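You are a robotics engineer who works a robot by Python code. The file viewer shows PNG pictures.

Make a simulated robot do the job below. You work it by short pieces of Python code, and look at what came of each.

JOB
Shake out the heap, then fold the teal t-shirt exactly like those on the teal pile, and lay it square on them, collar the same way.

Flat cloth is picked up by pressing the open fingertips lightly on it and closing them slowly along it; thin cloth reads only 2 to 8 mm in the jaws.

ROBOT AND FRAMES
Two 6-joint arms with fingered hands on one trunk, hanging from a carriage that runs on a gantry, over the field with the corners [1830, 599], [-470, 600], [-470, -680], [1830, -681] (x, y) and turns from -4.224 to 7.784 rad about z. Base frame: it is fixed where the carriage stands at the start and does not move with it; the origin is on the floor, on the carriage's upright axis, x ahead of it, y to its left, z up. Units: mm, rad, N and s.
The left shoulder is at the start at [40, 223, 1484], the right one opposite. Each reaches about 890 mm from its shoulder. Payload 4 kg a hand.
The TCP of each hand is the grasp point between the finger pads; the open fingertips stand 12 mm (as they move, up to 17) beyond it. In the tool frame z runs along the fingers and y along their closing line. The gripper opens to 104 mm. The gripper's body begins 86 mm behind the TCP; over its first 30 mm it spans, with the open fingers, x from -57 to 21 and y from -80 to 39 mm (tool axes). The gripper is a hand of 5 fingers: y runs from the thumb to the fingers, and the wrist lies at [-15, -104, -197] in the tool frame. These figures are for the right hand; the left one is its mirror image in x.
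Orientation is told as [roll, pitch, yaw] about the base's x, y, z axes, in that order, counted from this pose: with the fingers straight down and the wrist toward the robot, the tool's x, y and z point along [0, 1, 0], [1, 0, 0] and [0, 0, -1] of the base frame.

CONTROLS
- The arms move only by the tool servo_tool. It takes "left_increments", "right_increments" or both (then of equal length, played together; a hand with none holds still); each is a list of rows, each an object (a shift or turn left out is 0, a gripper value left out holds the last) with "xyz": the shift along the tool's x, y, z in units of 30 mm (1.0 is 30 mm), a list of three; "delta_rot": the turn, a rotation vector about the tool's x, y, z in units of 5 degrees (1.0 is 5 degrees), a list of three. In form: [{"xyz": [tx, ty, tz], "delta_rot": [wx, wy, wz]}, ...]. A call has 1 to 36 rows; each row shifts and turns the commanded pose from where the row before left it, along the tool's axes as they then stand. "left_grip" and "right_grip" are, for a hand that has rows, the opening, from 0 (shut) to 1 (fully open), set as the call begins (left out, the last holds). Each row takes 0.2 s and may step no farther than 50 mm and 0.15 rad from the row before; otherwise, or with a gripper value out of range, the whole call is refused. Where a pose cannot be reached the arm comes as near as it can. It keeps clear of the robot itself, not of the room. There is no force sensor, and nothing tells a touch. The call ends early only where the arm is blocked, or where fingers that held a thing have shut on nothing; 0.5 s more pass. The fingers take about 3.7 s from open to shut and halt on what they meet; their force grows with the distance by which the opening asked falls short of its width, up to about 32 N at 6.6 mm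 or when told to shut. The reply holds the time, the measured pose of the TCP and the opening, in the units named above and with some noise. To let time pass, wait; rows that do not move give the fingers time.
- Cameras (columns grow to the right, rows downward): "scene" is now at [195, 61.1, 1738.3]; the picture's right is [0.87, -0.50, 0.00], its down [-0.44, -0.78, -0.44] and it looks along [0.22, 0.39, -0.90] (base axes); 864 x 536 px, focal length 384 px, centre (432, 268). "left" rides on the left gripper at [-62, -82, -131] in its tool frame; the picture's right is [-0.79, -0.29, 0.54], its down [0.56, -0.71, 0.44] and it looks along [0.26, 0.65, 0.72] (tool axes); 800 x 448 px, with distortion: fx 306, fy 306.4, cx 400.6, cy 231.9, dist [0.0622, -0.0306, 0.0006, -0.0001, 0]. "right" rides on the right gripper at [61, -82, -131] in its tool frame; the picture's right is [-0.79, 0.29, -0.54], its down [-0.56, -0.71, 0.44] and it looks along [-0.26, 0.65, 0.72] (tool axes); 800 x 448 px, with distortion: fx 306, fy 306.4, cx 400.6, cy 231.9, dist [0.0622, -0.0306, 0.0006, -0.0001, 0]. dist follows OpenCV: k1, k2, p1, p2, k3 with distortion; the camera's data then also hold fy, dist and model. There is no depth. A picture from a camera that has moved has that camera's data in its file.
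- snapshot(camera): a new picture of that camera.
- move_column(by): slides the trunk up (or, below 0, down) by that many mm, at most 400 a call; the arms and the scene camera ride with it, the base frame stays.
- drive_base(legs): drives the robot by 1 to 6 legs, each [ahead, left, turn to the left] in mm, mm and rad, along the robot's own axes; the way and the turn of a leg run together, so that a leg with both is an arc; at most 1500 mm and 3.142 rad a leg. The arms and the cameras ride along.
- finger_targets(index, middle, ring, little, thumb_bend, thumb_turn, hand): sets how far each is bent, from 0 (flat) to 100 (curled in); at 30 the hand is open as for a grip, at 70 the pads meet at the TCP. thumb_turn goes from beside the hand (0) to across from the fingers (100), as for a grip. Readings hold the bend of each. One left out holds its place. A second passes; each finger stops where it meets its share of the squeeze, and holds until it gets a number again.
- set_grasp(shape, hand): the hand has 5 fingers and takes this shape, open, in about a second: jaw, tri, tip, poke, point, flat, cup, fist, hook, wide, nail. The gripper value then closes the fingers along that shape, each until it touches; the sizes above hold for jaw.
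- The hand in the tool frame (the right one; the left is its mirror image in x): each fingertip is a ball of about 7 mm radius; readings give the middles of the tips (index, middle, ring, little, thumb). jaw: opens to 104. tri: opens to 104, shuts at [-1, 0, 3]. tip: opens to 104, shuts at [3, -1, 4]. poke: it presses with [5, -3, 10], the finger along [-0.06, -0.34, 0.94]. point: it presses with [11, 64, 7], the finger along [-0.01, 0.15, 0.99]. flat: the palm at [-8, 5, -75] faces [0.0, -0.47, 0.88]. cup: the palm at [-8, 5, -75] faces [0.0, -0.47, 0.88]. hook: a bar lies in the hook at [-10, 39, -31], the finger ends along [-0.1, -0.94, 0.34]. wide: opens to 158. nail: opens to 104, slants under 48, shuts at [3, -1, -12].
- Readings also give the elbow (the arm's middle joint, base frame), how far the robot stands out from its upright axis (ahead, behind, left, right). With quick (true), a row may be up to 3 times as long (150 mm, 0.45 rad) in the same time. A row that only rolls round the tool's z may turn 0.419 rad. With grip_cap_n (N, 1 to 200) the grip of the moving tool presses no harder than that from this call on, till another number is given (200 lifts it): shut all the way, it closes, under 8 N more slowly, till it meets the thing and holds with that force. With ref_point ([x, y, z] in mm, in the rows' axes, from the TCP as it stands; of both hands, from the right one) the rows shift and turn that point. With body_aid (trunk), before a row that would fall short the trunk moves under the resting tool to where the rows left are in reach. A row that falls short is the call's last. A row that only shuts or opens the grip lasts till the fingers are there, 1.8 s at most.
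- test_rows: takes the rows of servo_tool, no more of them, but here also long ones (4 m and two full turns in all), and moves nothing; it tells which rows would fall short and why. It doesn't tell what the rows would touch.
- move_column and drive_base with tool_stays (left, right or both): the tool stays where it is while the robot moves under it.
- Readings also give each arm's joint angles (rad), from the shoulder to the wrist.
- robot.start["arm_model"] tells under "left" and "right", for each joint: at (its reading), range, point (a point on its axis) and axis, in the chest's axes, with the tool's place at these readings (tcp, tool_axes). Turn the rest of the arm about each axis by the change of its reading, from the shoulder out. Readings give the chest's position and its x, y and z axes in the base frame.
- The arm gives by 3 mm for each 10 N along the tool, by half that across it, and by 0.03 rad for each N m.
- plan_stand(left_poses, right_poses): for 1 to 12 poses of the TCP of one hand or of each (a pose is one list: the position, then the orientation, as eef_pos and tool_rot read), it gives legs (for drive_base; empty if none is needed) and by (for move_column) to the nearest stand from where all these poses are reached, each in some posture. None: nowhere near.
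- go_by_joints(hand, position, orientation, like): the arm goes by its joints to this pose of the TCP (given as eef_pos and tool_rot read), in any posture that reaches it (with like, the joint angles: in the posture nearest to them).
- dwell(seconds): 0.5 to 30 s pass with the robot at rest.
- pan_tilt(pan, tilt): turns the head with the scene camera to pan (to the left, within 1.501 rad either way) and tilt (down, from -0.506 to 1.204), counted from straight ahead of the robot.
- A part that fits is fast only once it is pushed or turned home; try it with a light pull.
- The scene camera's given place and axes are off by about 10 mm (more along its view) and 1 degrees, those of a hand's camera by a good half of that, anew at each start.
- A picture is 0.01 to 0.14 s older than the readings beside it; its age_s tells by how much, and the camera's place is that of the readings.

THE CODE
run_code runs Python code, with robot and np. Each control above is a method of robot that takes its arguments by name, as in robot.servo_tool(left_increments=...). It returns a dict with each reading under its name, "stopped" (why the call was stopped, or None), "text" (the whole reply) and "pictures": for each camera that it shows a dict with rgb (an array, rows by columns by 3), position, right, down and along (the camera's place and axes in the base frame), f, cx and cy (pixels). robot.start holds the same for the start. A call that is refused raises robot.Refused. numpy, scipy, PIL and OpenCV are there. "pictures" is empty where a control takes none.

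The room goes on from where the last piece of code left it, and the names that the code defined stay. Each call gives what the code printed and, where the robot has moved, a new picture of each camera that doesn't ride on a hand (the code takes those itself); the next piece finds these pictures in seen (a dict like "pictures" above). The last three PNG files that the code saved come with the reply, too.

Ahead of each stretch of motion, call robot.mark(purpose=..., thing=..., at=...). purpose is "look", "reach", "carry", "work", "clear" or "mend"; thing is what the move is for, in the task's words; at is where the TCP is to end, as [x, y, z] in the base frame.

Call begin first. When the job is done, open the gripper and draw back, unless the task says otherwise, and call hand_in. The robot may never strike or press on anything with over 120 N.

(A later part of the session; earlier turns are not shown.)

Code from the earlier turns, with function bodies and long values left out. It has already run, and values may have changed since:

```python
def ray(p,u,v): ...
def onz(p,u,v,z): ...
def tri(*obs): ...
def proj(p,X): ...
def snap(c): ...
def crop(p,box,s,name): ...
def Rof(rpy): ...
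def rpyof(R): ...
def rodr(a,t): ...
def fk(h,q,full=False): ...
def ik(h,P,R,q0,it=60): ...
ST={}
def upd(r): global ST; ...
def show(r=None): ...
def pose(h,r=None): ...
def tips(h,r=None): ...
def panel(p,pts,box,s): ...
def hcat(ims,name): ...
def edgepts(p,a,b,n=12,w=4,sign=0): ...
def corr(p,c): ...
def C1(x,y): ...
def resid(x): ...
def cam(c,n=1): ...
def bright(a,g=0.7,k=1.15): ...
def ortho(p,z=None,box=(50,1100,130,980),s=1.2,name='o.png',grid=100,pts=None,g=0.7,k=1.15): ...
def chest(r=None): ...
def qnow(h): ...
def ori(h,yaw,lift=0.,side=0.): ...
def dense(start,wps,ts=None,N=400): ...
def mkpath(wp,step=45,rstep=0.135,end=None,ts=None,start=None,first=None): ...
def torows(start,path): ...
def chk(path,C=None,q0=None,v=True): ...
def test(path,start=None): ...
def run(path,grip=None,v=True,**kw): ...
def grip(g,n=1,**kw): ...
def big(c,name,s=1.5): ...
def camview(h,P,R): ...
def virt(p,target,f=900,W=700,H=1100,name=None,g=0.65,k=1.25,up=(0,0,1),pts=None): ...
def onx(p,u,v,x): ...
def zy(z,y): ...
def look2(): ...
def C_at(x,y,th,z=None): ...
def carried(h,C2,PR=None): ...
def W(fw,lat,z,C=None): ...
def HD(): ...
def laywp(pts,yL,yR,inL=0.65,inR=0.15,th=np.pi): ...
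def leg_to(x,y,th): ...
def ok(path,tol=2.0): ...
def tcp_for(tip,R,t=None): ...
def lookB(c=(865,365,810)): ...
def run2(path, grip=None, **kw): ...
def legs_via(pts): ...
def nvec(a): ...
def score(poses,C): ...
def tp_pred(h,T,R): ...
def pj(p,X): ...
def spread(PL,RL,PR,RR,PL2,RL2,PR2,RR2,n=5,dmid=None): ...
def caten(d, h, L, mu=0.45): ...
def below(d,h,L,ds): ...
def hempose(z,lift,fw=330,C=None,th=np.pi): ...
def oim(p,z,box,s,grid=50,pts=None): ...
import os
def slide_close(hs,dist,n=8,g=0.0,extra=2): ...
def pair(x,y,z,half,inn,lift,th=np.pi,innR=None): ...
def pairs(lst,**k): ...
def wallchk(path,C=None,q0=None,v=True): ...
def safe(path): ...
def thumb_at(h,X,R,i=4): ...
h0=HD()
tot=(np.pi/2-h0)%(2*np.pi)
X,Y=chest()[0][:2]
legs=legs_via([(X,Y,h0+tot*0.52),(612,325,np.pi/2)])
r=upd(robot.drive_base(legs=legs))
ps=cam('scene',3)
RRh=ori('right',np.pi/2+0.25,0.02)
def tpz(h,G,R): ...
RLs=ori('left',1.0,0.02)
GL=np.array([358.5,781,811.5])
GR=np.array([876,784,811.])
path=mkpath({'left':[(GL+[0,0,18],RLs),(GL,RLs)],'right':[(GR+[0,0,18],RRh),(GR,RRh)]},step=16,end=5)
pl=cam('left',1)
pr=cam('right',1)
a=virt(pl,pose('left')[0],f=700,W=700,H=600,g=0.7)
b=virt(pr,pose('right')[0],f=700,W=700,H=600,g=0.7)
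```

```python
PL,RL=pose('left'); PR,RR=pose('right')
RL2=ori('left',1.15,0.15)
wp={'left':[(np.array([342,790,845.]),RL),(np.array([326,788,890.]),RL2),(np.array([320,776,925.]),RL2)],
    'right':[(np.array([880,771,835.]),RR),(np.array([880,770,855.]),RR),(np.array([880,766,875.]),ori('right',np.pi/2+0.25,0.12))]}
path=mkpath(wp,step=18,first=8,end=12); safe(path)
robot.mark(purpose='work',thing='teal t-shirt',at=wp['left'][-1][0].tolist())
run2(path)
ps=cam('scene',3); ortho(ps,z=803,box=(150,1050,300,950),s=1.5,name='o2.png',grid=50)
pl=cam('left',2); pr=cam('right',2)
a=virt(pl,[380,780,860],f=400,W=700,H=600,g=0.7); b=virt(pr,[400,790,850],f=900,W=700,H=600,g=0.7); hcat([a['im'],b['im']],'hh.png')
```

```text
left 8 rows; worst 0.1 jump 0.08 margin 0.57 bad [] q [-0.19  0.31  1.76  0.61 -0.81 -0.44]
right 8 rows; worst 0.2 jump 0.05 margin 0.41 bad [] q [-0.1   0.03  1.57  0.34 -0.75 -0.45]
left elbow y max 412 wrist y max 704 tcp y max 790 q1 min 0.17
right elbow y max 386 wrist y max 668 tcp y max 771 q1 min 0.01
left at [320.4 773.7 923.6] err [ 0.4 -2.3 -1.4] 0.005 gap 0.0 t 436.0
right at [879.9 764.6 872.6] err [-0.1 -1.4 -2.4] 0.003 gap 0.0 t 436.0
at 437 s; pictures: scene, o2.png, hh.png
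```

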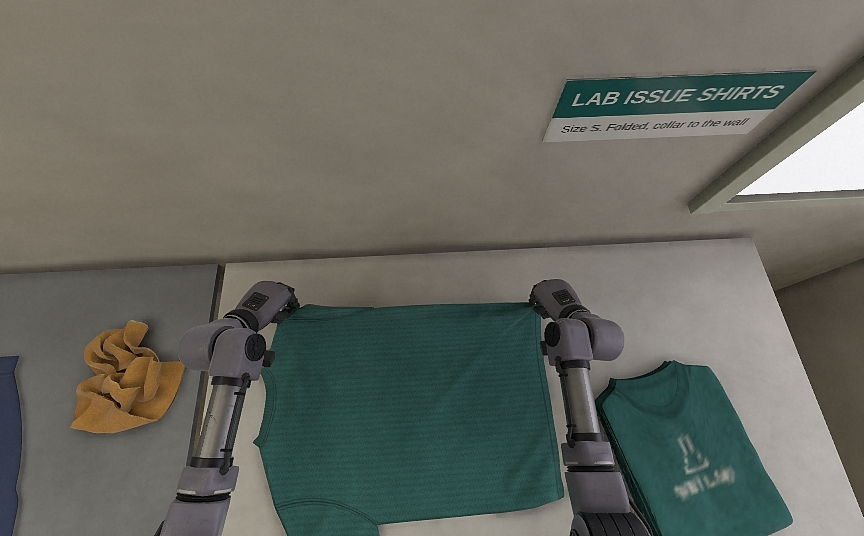

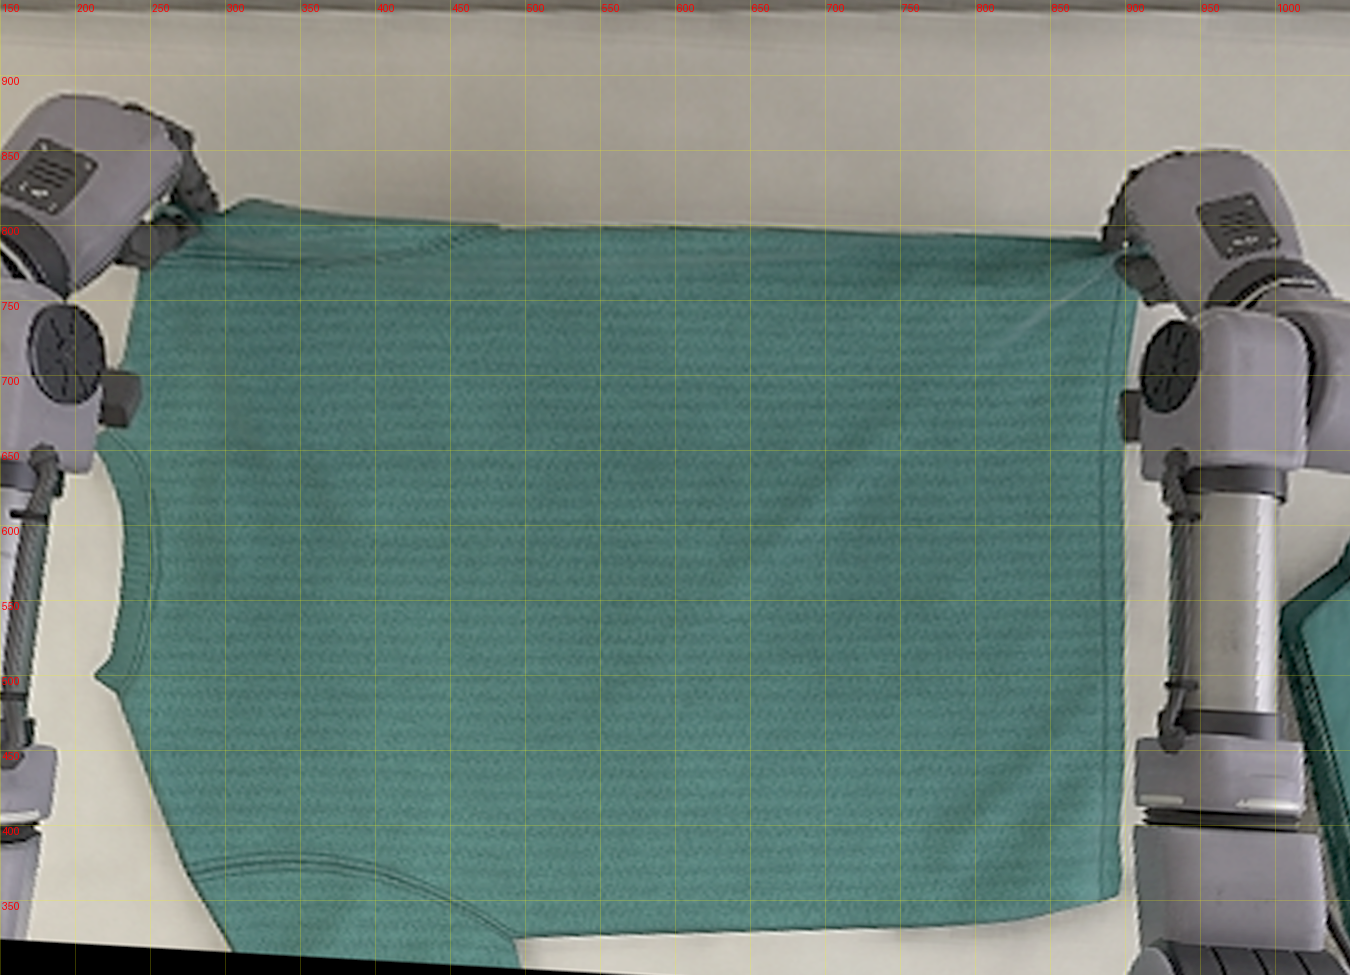

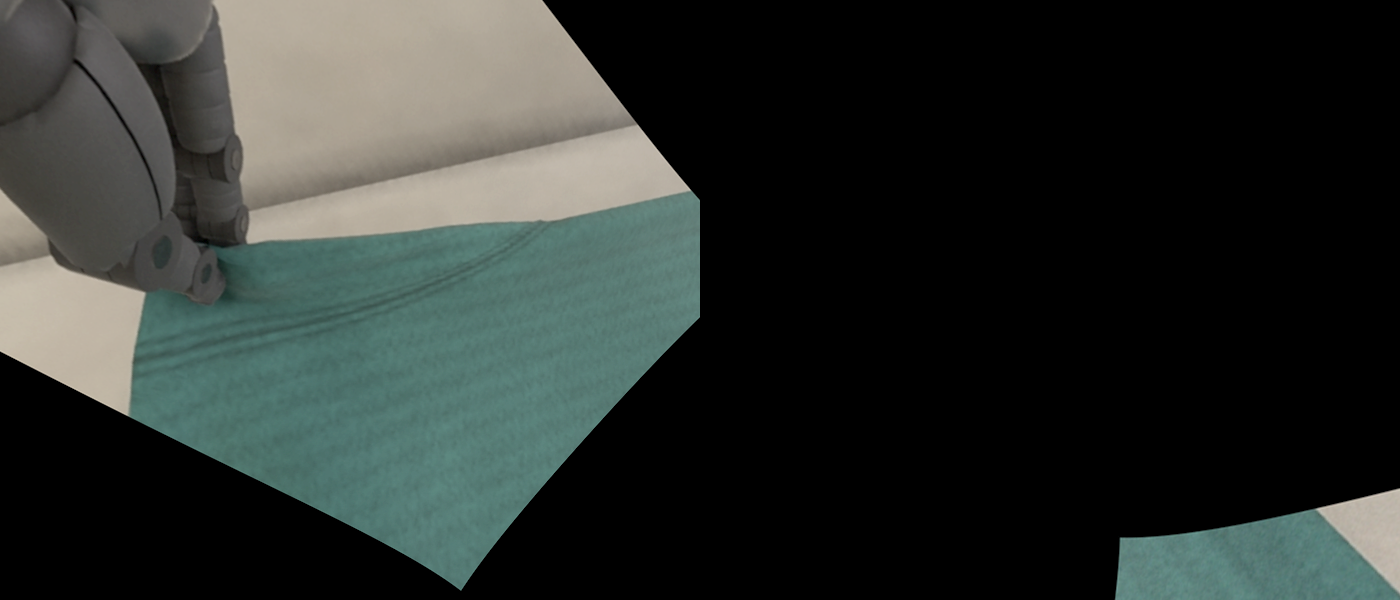

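```python
PL,RL=pose('left'); PR,RR=pose('right')
wp={'left':[(np.array([320,790,943.]),RL),(np.array([320,850,946.]),RL)],
    'right':[(np.array([880,790,875.]),RR),(np.array([880,852,875.]),RR)]}
path=mkpath(wp,step=16,first=8,end=8); safe(path)
robot.mark(purpose='work',thing='teal t-shirt',at=wp['left'][-1][0].tolist())
run2(path); print(ST['stands out'])
ps=cam('scene',3); ortho(ps,z=803,box=(150,1050,280,960),s=1.5,name='o2.png',grid=50)
```

```text
left 7 rows; worst 0.2 jump 0.05 margin 0.69 bad [] q [ 0.03  0.28  1.61  0.61 -0.9  -0.47]
right 7 rows; worst 0.1 jump 0.05 margin 0.42 bad [] q [ 0.17  0.02  1.27  0.34 -0.72 -0.47]
left elbow y max 420 wrist y max 735 tcp y max 850 q1 min 0.28
right elbow y max 437 wrist y max 733 tcp y max 852 q1 min 0.02
left at [319.6 850.2 945.6] err [-0.4  0.2 -0.4] 0.002 gap 0.0 t 439.1
right at [879.8 852.1 874.5] err [-0.2  0.1 -0.5] 0.002 gap 0.0 t 439.1
[590.0, 90.0, 430.0, 340.0]
at 440 s; pictures: scene, o2.png
```

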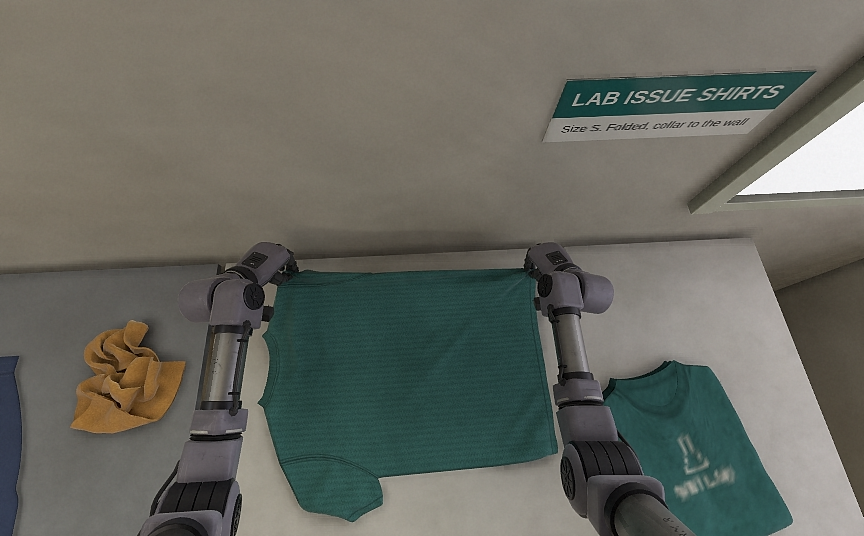

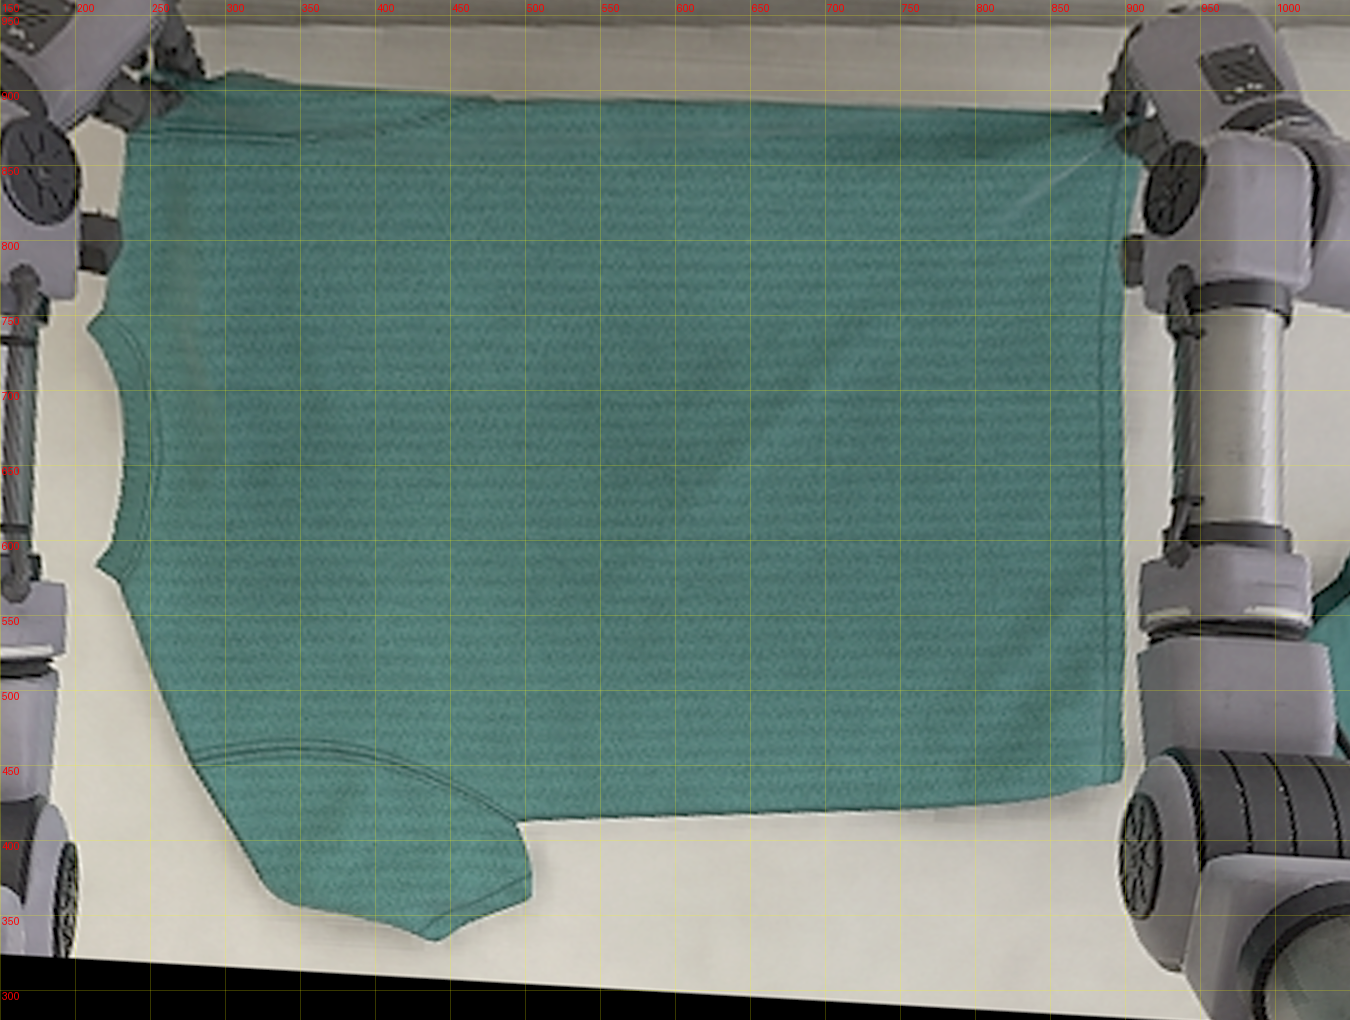

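```python
PL,RL=pose('left'); PR,RR=pose('right')
wp={'left':[(np.array([322,842,925.]),RL),(np.array([324,808,885.]),RL),(np.array([326,772,842.]),RL)],
    'right':[(np.array([880,840,874.]),RR),(np.array([880,812,870.]),RR),(np.array([880,785,860.]),RR)]}
path=mkpath(wp,step=18,first=8,end=10); safe(path)
robot.mark(purpose='work',thing='teal t-shirt',at=wp['left'][-1][0].tolist())
run2(path)
ps=cam('scene',3); ortho(ps,z=803,box=(150,1050,280,960),s=1.5,name='o2.png',grid=50)
pl=cam('left',2); a=virt(pl,[380,820,820],f=500,W=1000,H=700,g=0.7,name='hh.png')
```

```text
left 9 rows; worst 0.2 jump 0.03 margin 0.64 bad [] q [-0.12  0.24  1.46  0.72 -0.64 -0.68]
right 9 rows; worst 0.1 jump 0.03 margin 0.42 bad [] q [-0.03  0.03  1.45  0.36 -0.71 -0.48]
left elbow y max 418 wrist y max 732 tcp y max 847 q1 min 0.24
right elbow y max 432 wrist y max 728 tcp y max 847 q1 min 0.02
left at [325.4 772.3 842.4] err [-0.6  0.3  0.4] 0.007 gap 0.0 t 442.0
right at [879.7 785.8 860.1] err [-0.3  0.8  0.1] 0.0 gap 0.0 t 442.0
at 442 s; pictures: scene, o2.png, hh.png
```

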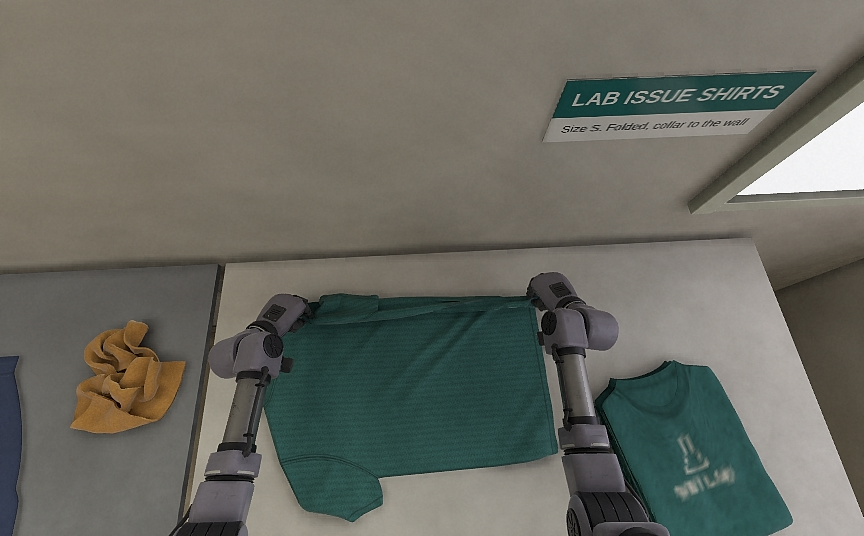

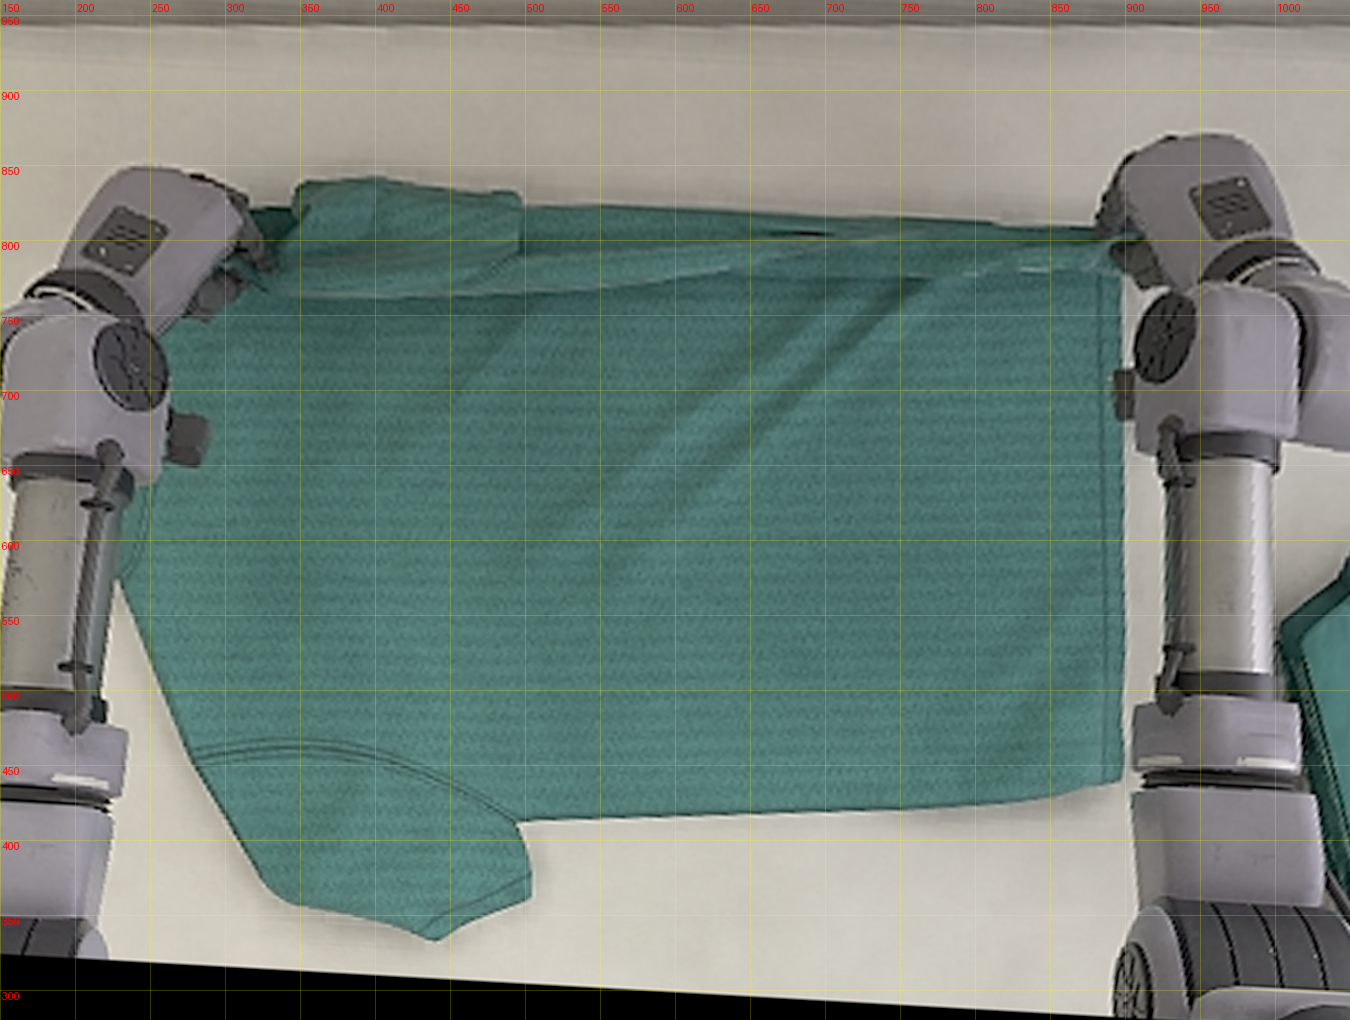

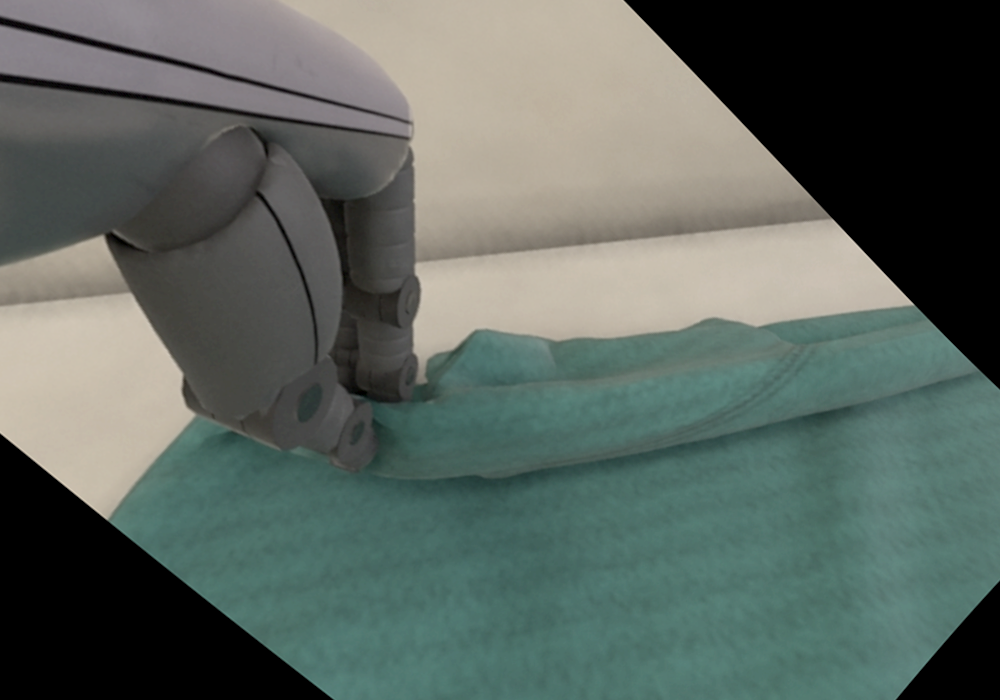

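```python
PL,RL=pose('left'); PR,RR=pose('right')
RL2=ori('left',1.1,0.2); RR2=ori('right',np.pi/2+0.4,0.2)
wp={'left':[(np.array([324,745,852.]),RL),(np.array([322,708,848.]),RL2)],
    'right':[(np.array([880,772,858.]),RR),(np.array([880,758,850.]),RR2)]}
path=mkpath(wp,step=16,first=8,end=10); safe(path)
robot.mark(purpose='work',thing='teal t-shirt',at=wp['left'][-1][0].tolist())
run2(path)
ps=cam('scene',4); ortho(ps,z=815,box=(150,700,560,920),s=2.5,name='o2.png',grid=50)
pl=cam('left',2); a=virt(pl,[390,780,820],f=600,W=1000,H=700,g=0.7,name='hh.png')
```

```text
left 5 rows; worst 0.2 jump 0.07 margin 0.64 bad [] q [-0.33  0.31  1.63  0.87 -0.57 -0.77]
right 5 rows; worst 0.1 jump 0.09 margin 0.43 bad [] q [-0.1   0.1   1.49  0.66 -0.68 -0.77]
left elbow y max 357 wrist y max 649 tcp y max 764 q1 min 0.24
right elbow y max 363 wrist y max 657 tcp y max 776 q1 min 0.03
left at [322.7 708.3 847.6] err [ 0.7  0.3 -0.4] 0.006 gap 0.0 t 443.6
right at [880.3 757.9 850.4] err [ 0.3 -0.1  0.4] 0.007 gap 0.0 t 443.6
at 444 s; pictures: scene, o2.png, hh.png
```

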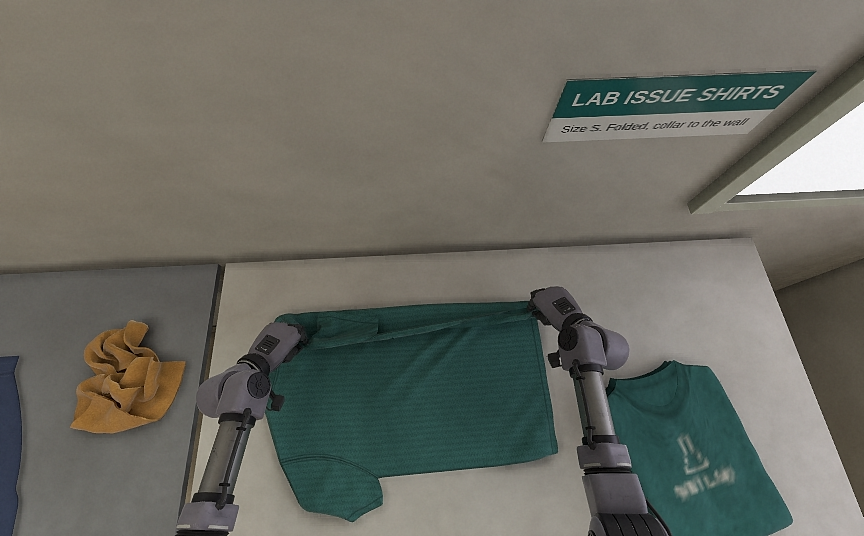

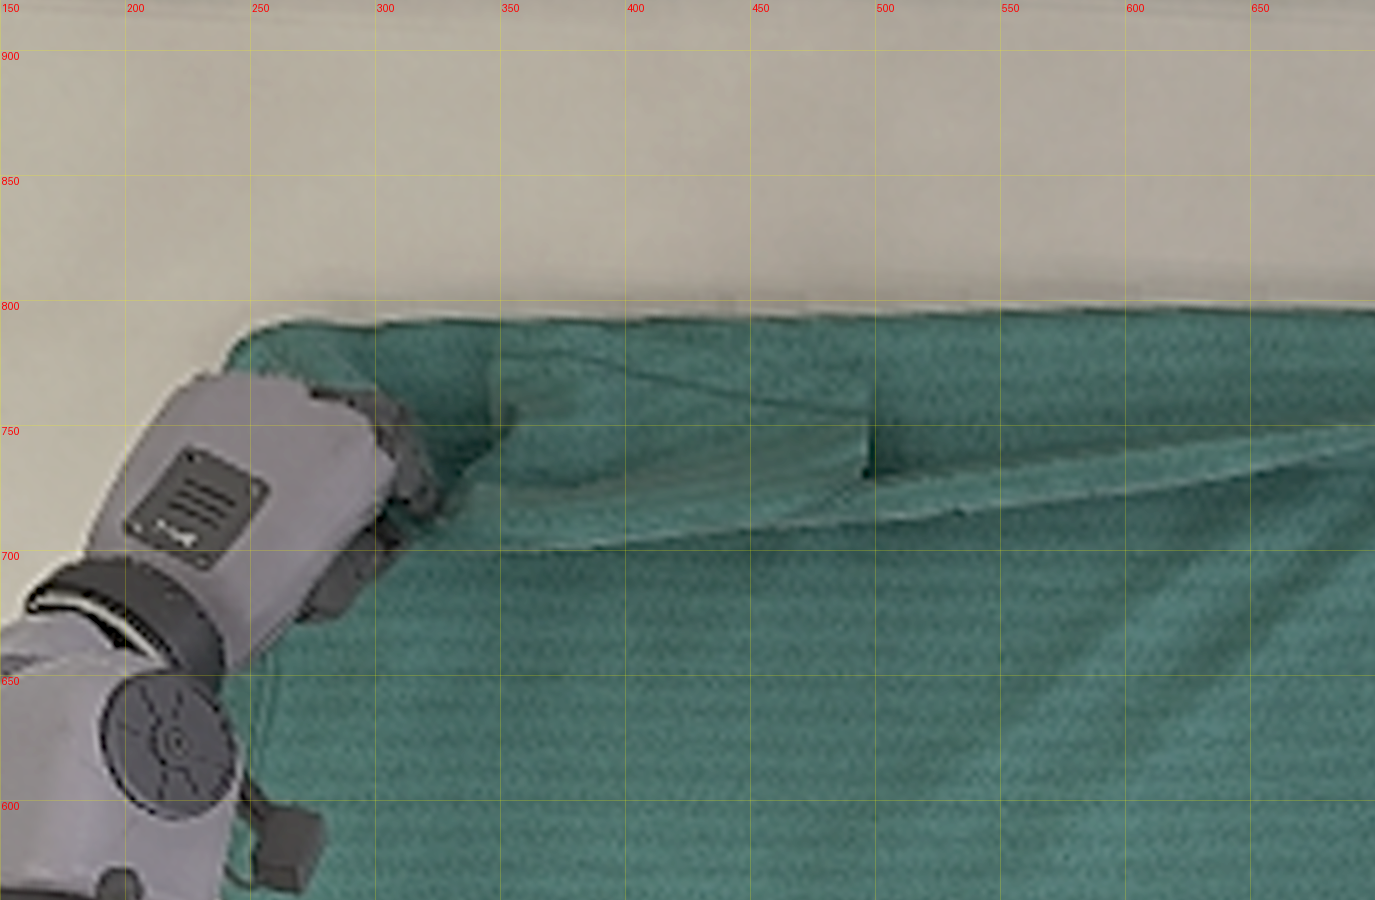

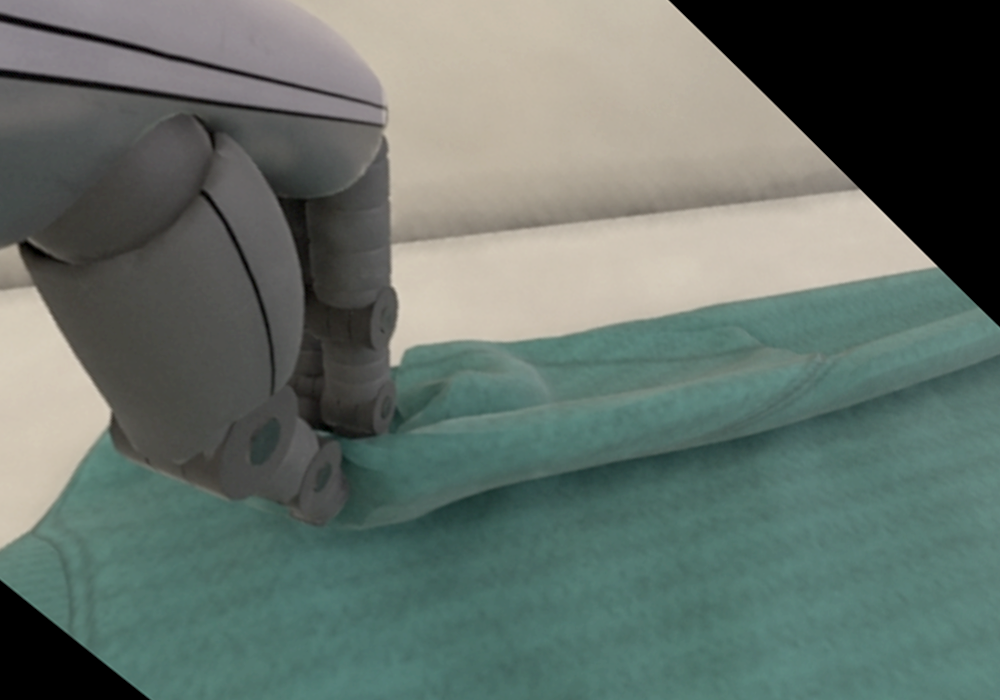

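```python
PL,RL=pose('left')
RL2=ori('left',0.45,0.1)
robot.mark(purpose='reach',thing='teal t-shirt',at=[365,780,885])
grip({'left':0.5},1)
path=mkpath({'left':[(PL+[0,0,30],RL),(np.array([352,765,900.]),RL2)]},step=22,first=10,end=15); safe(path)
run2(path)
ps=cam('scene',4); ortho(ps,z=820,box=(150,700,560,920),s=2.5,name='o2.png',grid=50)
pl=cam('left',3); a=virt(pl,[380,770,822],f=900,W=1100,H=750,g=0.7,name='hh.png'); print(pl['position'])
```

```text
left gap 52.1 pos [322.4, 708.4, 847.7] bend [50.0, 50.0, 50.0, 50.0, 50.0, 100.0] t 445.0
left 7 rows; worst 0.2 jump 0.14 margin 0.71 bad [] q [ 0.01  0.34  1.54  1.03 -1.23 -1.21]
left elbow y max 415 wrist y max 725 tcp y max 765 q1 min 0.31
left at [351.7 764.8 900.4] err [-0.3 -0.2  0.4] 0.005 gap 52.1 t 446.9
[ 294.479  666.952 1020.416]
at 447 s; pictures: scene, o2.png, hh.png
```

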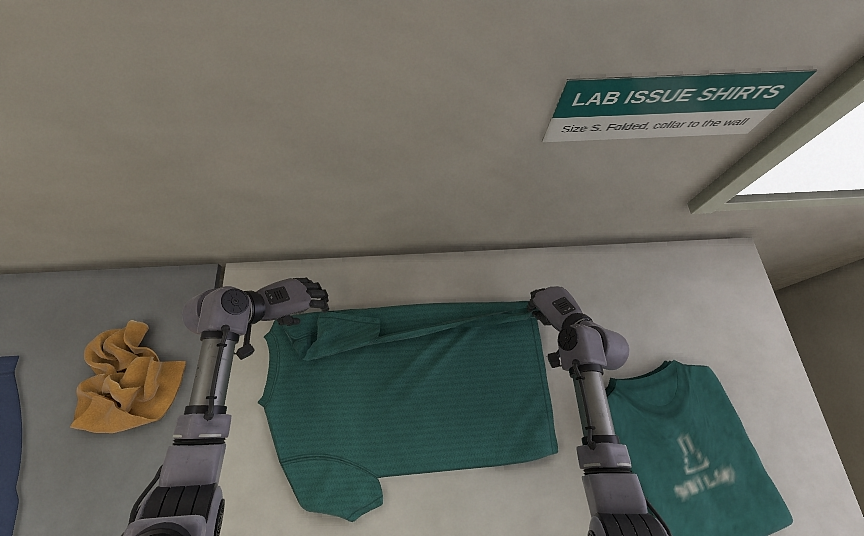

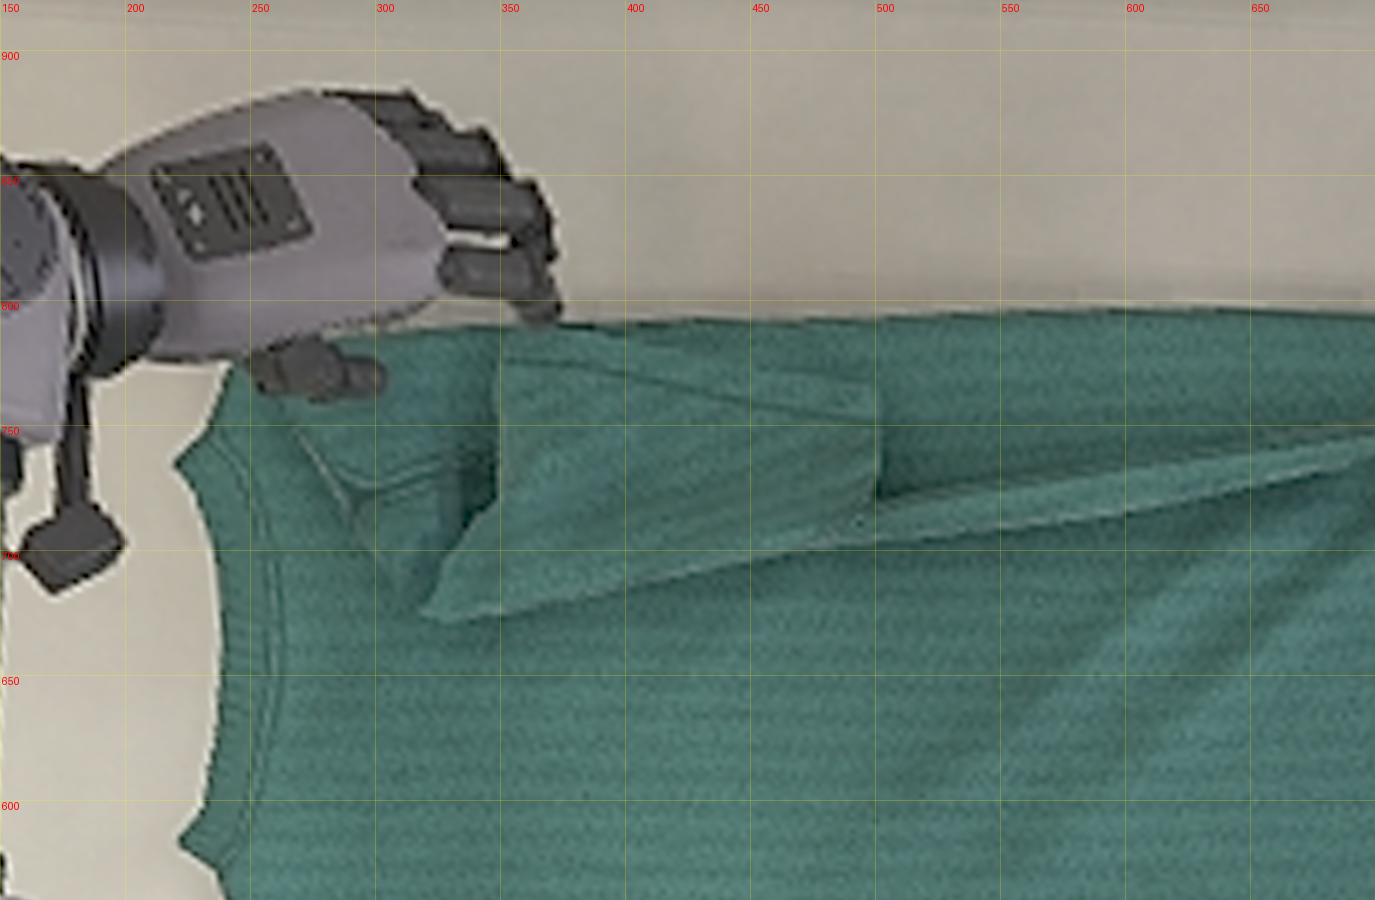

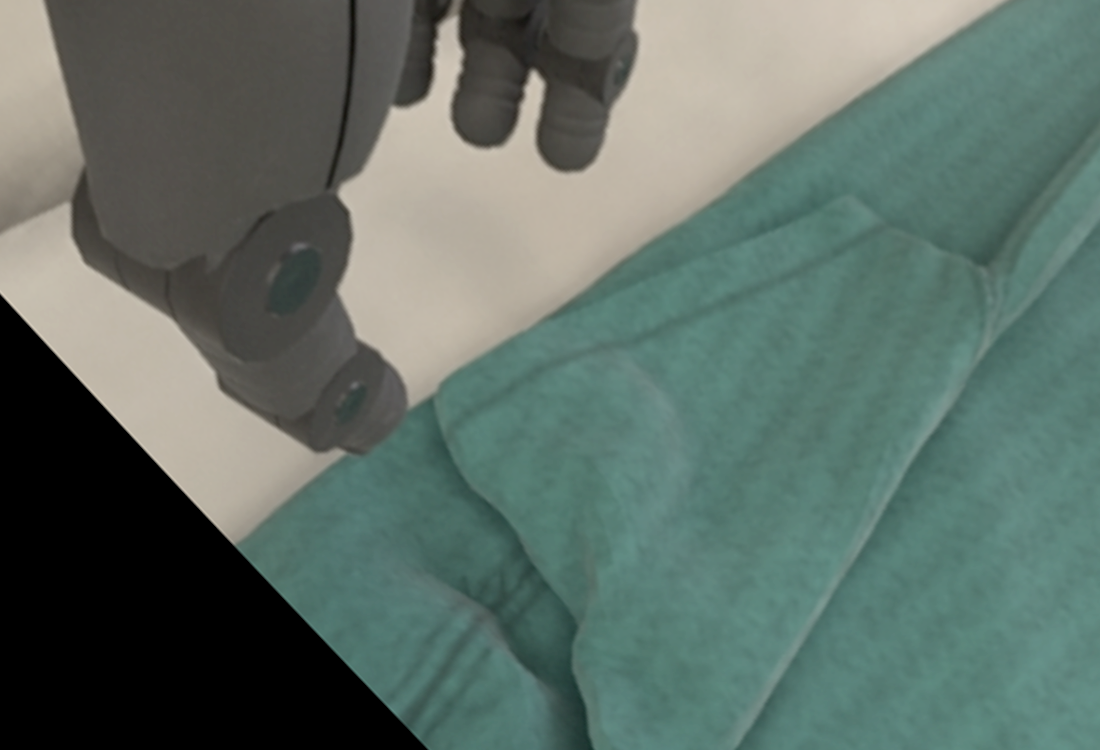

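```python
ps=cam('scene',10)
s2=virt(ps,[400,760,822],f=5200,W=1100,H=750,g=0.7,k=1.4,name='ww.png')
for nm,uv in [('corner',(440,385)),('stitch at top edge',(447,432)),('cuff bottom',(850,197)),('armpit',(990,272)),('kink',(575,650)),('armhole under',(530,575))]:
    print(nm,[(z,onz(a,*uv,z).round()[:2].tolist(),pj(s2,onz(a,*uv,z)).round().tolist()) for z in (810,820,830,840)])
```

```text
corner [(810, [359.0, 793.0], [514.0, 142.0]), (820, [356.0, 787.0], [481.0, 134.0]), (830, [353.0, 781.0], [447.0, 126.0]), (840, [350.0, 775.0], [412.0, 118.0])]
stitch at top edge [(810, [352.0, 780.0], [438.0, 165.0]), (820, [349.0, 774.0], [408.0, 156.0]), (830, [346.0, 769.0], [377.0, 147.0]), (840, [344.0, 764.0], [345.0, 138.0])]
cuff bottom [(810, [505.0, 768.0], [987.0, 729.0]), (820, [495.0, 763.0], [934.0, 698.0]), (830, [485.0, 758.0], [880.0, 666.0]), (840, [475.0, 753.0], [825.0, 634.0])]
armpit [(810, [513.0, 720.0], [847.0, 941.0]), (820, [503.0, 717.0], [799.0, 901.0]), (830, [492.0, 715.0], [750.0, 861.0]), (840, [482.0, 712.0], [700.0, 819.0])]
kink [(810, [340.0, 713.0], [154.0, 364.0]), (820, [338.0, 711.0], [134.0, 348.0]), (830, [336.0, 708.0], [114.0, 331.0]), (840, [334.0, 706.0], [93.0, 314.0])]
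armhole under [(810, [344.0, 734.0], [243.0, 300.0]), (820, [341.0, 731.0], [220.0, 286.0]), (830, [339.0, 727.0], [196.0, 272.0]), (840, [337.0, 724.0], [172.0, 257.0])]
at 447 s; pictures: ww.png
```

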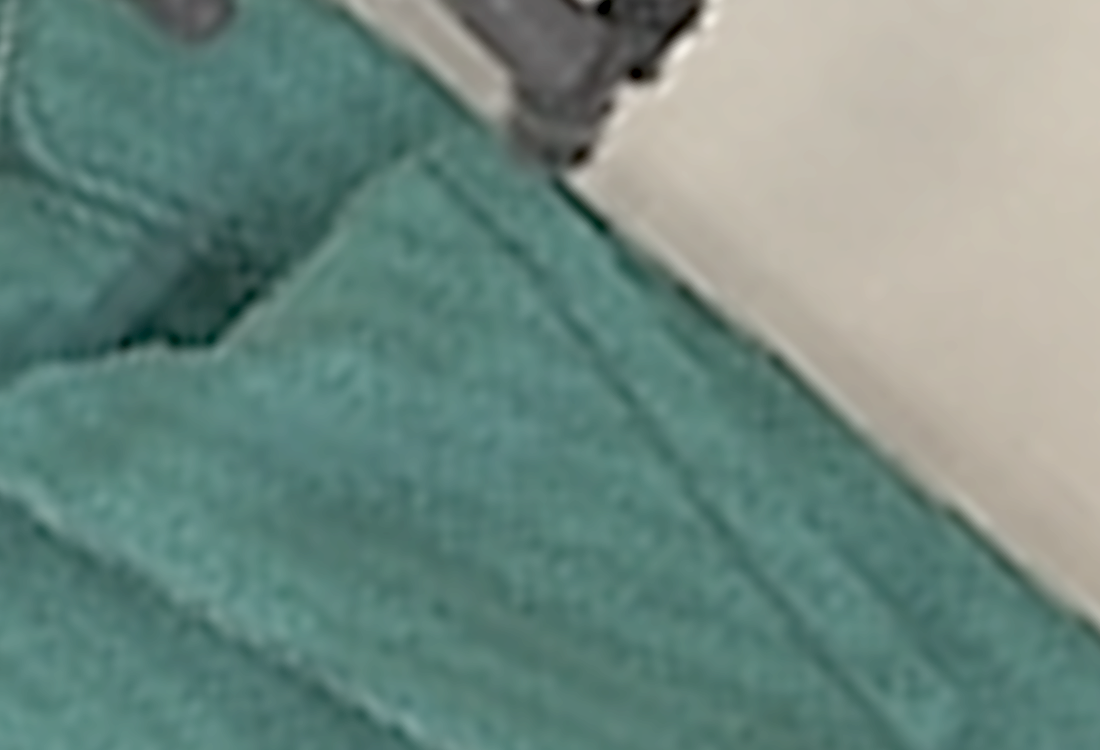

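```python
RLs=ori('left',0.12,0.03); GL=np.array([366,774,820.5])
path=mkpath({'left':[(GL+[0,0,30],RLs),(GL,RLs)]},step=20,first=12,end=5); safe(path)
robot.mark(purpose='reach',thing='teal t-shirt',at=GL.tolist())
run(path,grip={'left':0.42}); print(tips('left').round())
p0=cam('left',1); a0=virt(p0,GL,f=700,W=700,H=600,g=0.7)
grip({'left':0.0},1)
p1=cam('left',1); a1=virt(p1,GL,f=700,W=700,H=600,g=0.7); hcat([a0['im'],a1['im']],'hh.png')
```

```text
left 6 rows; worst 0.0 jump 0.14 margin 0.61 bad [] q [ 0.29  0.21  0.97  0.91 -1.32 -1.72]
left elbow y max 504 wrist y max 776 tcp y max 774 q1 min 0.21
left at [366.2 774.2 820.6] err [0.2 0.2 0.1] 0.005 gap 43.7 t 448.6
[[396. 770. 818.]
 [393. 788. 818.]
 [391. 805. 822.]
 [390. 827. 833.]
 [338. 770. 817.]]
left gap 0.0 pos [365.9, 774.1, 820.9] bend [69.0, 71.0, 72.0, 72.0, 70.0, 100.0] t 451.3
at 451 s; pictures: scene, hh.png
```

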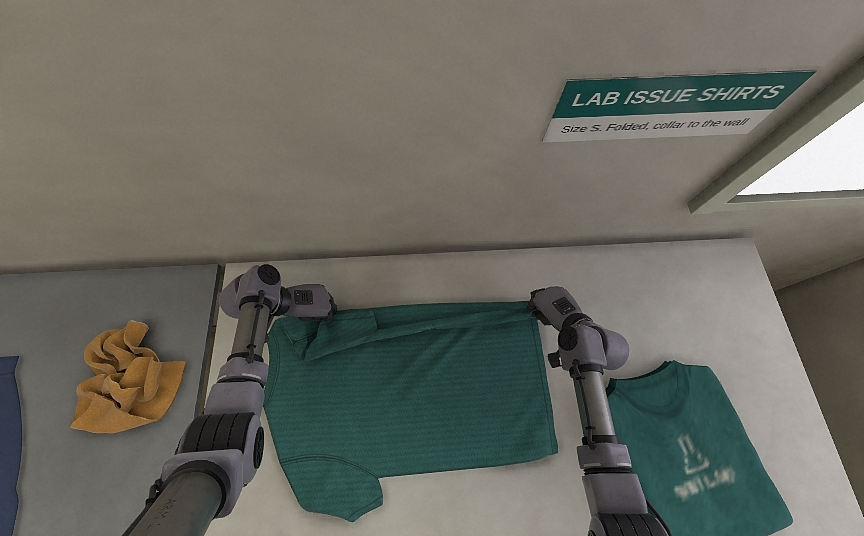

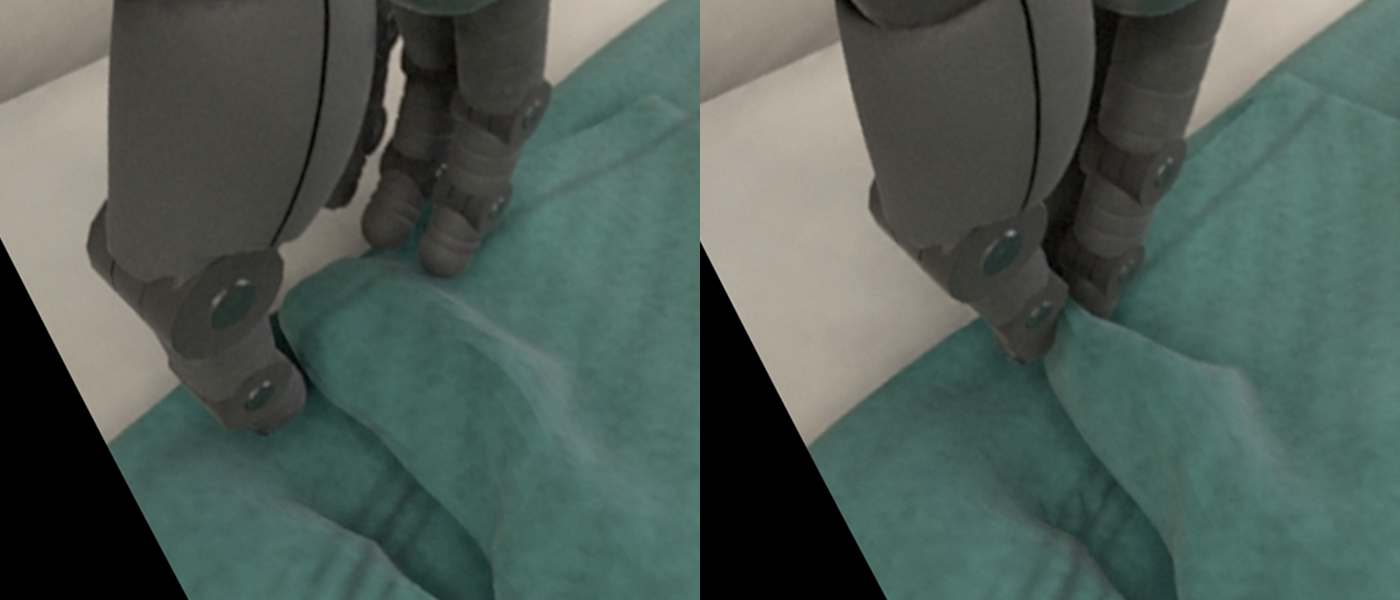

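```python
PL,RL=pose('left'); PR,RR=pose('right')
RL2=ori('left',0.25,0.1,0.1)
wp={'left':[(np.array([370,772,865.]),RL),(np.array([378,768,925.]),RL),(np.array([384,752,972.]),RL2)],
    'right':[(np.array([880,762,853.]),RR),(np.array([880,770,858.]),RR),(np.array([881,778,862.]),RR)]}
path=mkpath(wp,step=25,first=8,end=15); safe(path)
robot.mark(purpose='work',thing='teal t-shirt',at=[392,615,840])
run2(path)
ps=cam('scene',3); ortho(ps,z=808,box=(150,1050,280,960),s=1.5,name='o2.png',grid=50)
pl=cam('left',2); a=virt(pl,[420,770,880],f=350,W=1000,H=700,g=0.7,name='hh.png')
```

```text
left 8 rows; worst 0.0 jump 0.15 margin 0.49 bad [] q [-0.04  0.34  1.84  1.   -1.4  -1.2 ]
right 8 rows; worst 0.0 jump 0.01 margin 0.5 bad [] q [-0.05  0.1   1.48  0.62 -0.71 -0.73]
left elbow y max 495 wrist y max 774 tcp y max 774 q1 min 0.22
right elbow y max 360 wrist y max 653 tcp y max 778 q1 min 0.1
left at [384.1 751.4 971.7] err [ 0.1 -0.6 -0.3] 0.008 gap 0.0 t 454.9
right at [881.  777.  862.3] err [ 0.  -1.   0.3] 0.0 gap 0.0 t 454.9
at 456 s; pictures: scene, o2.png, hh.png
```

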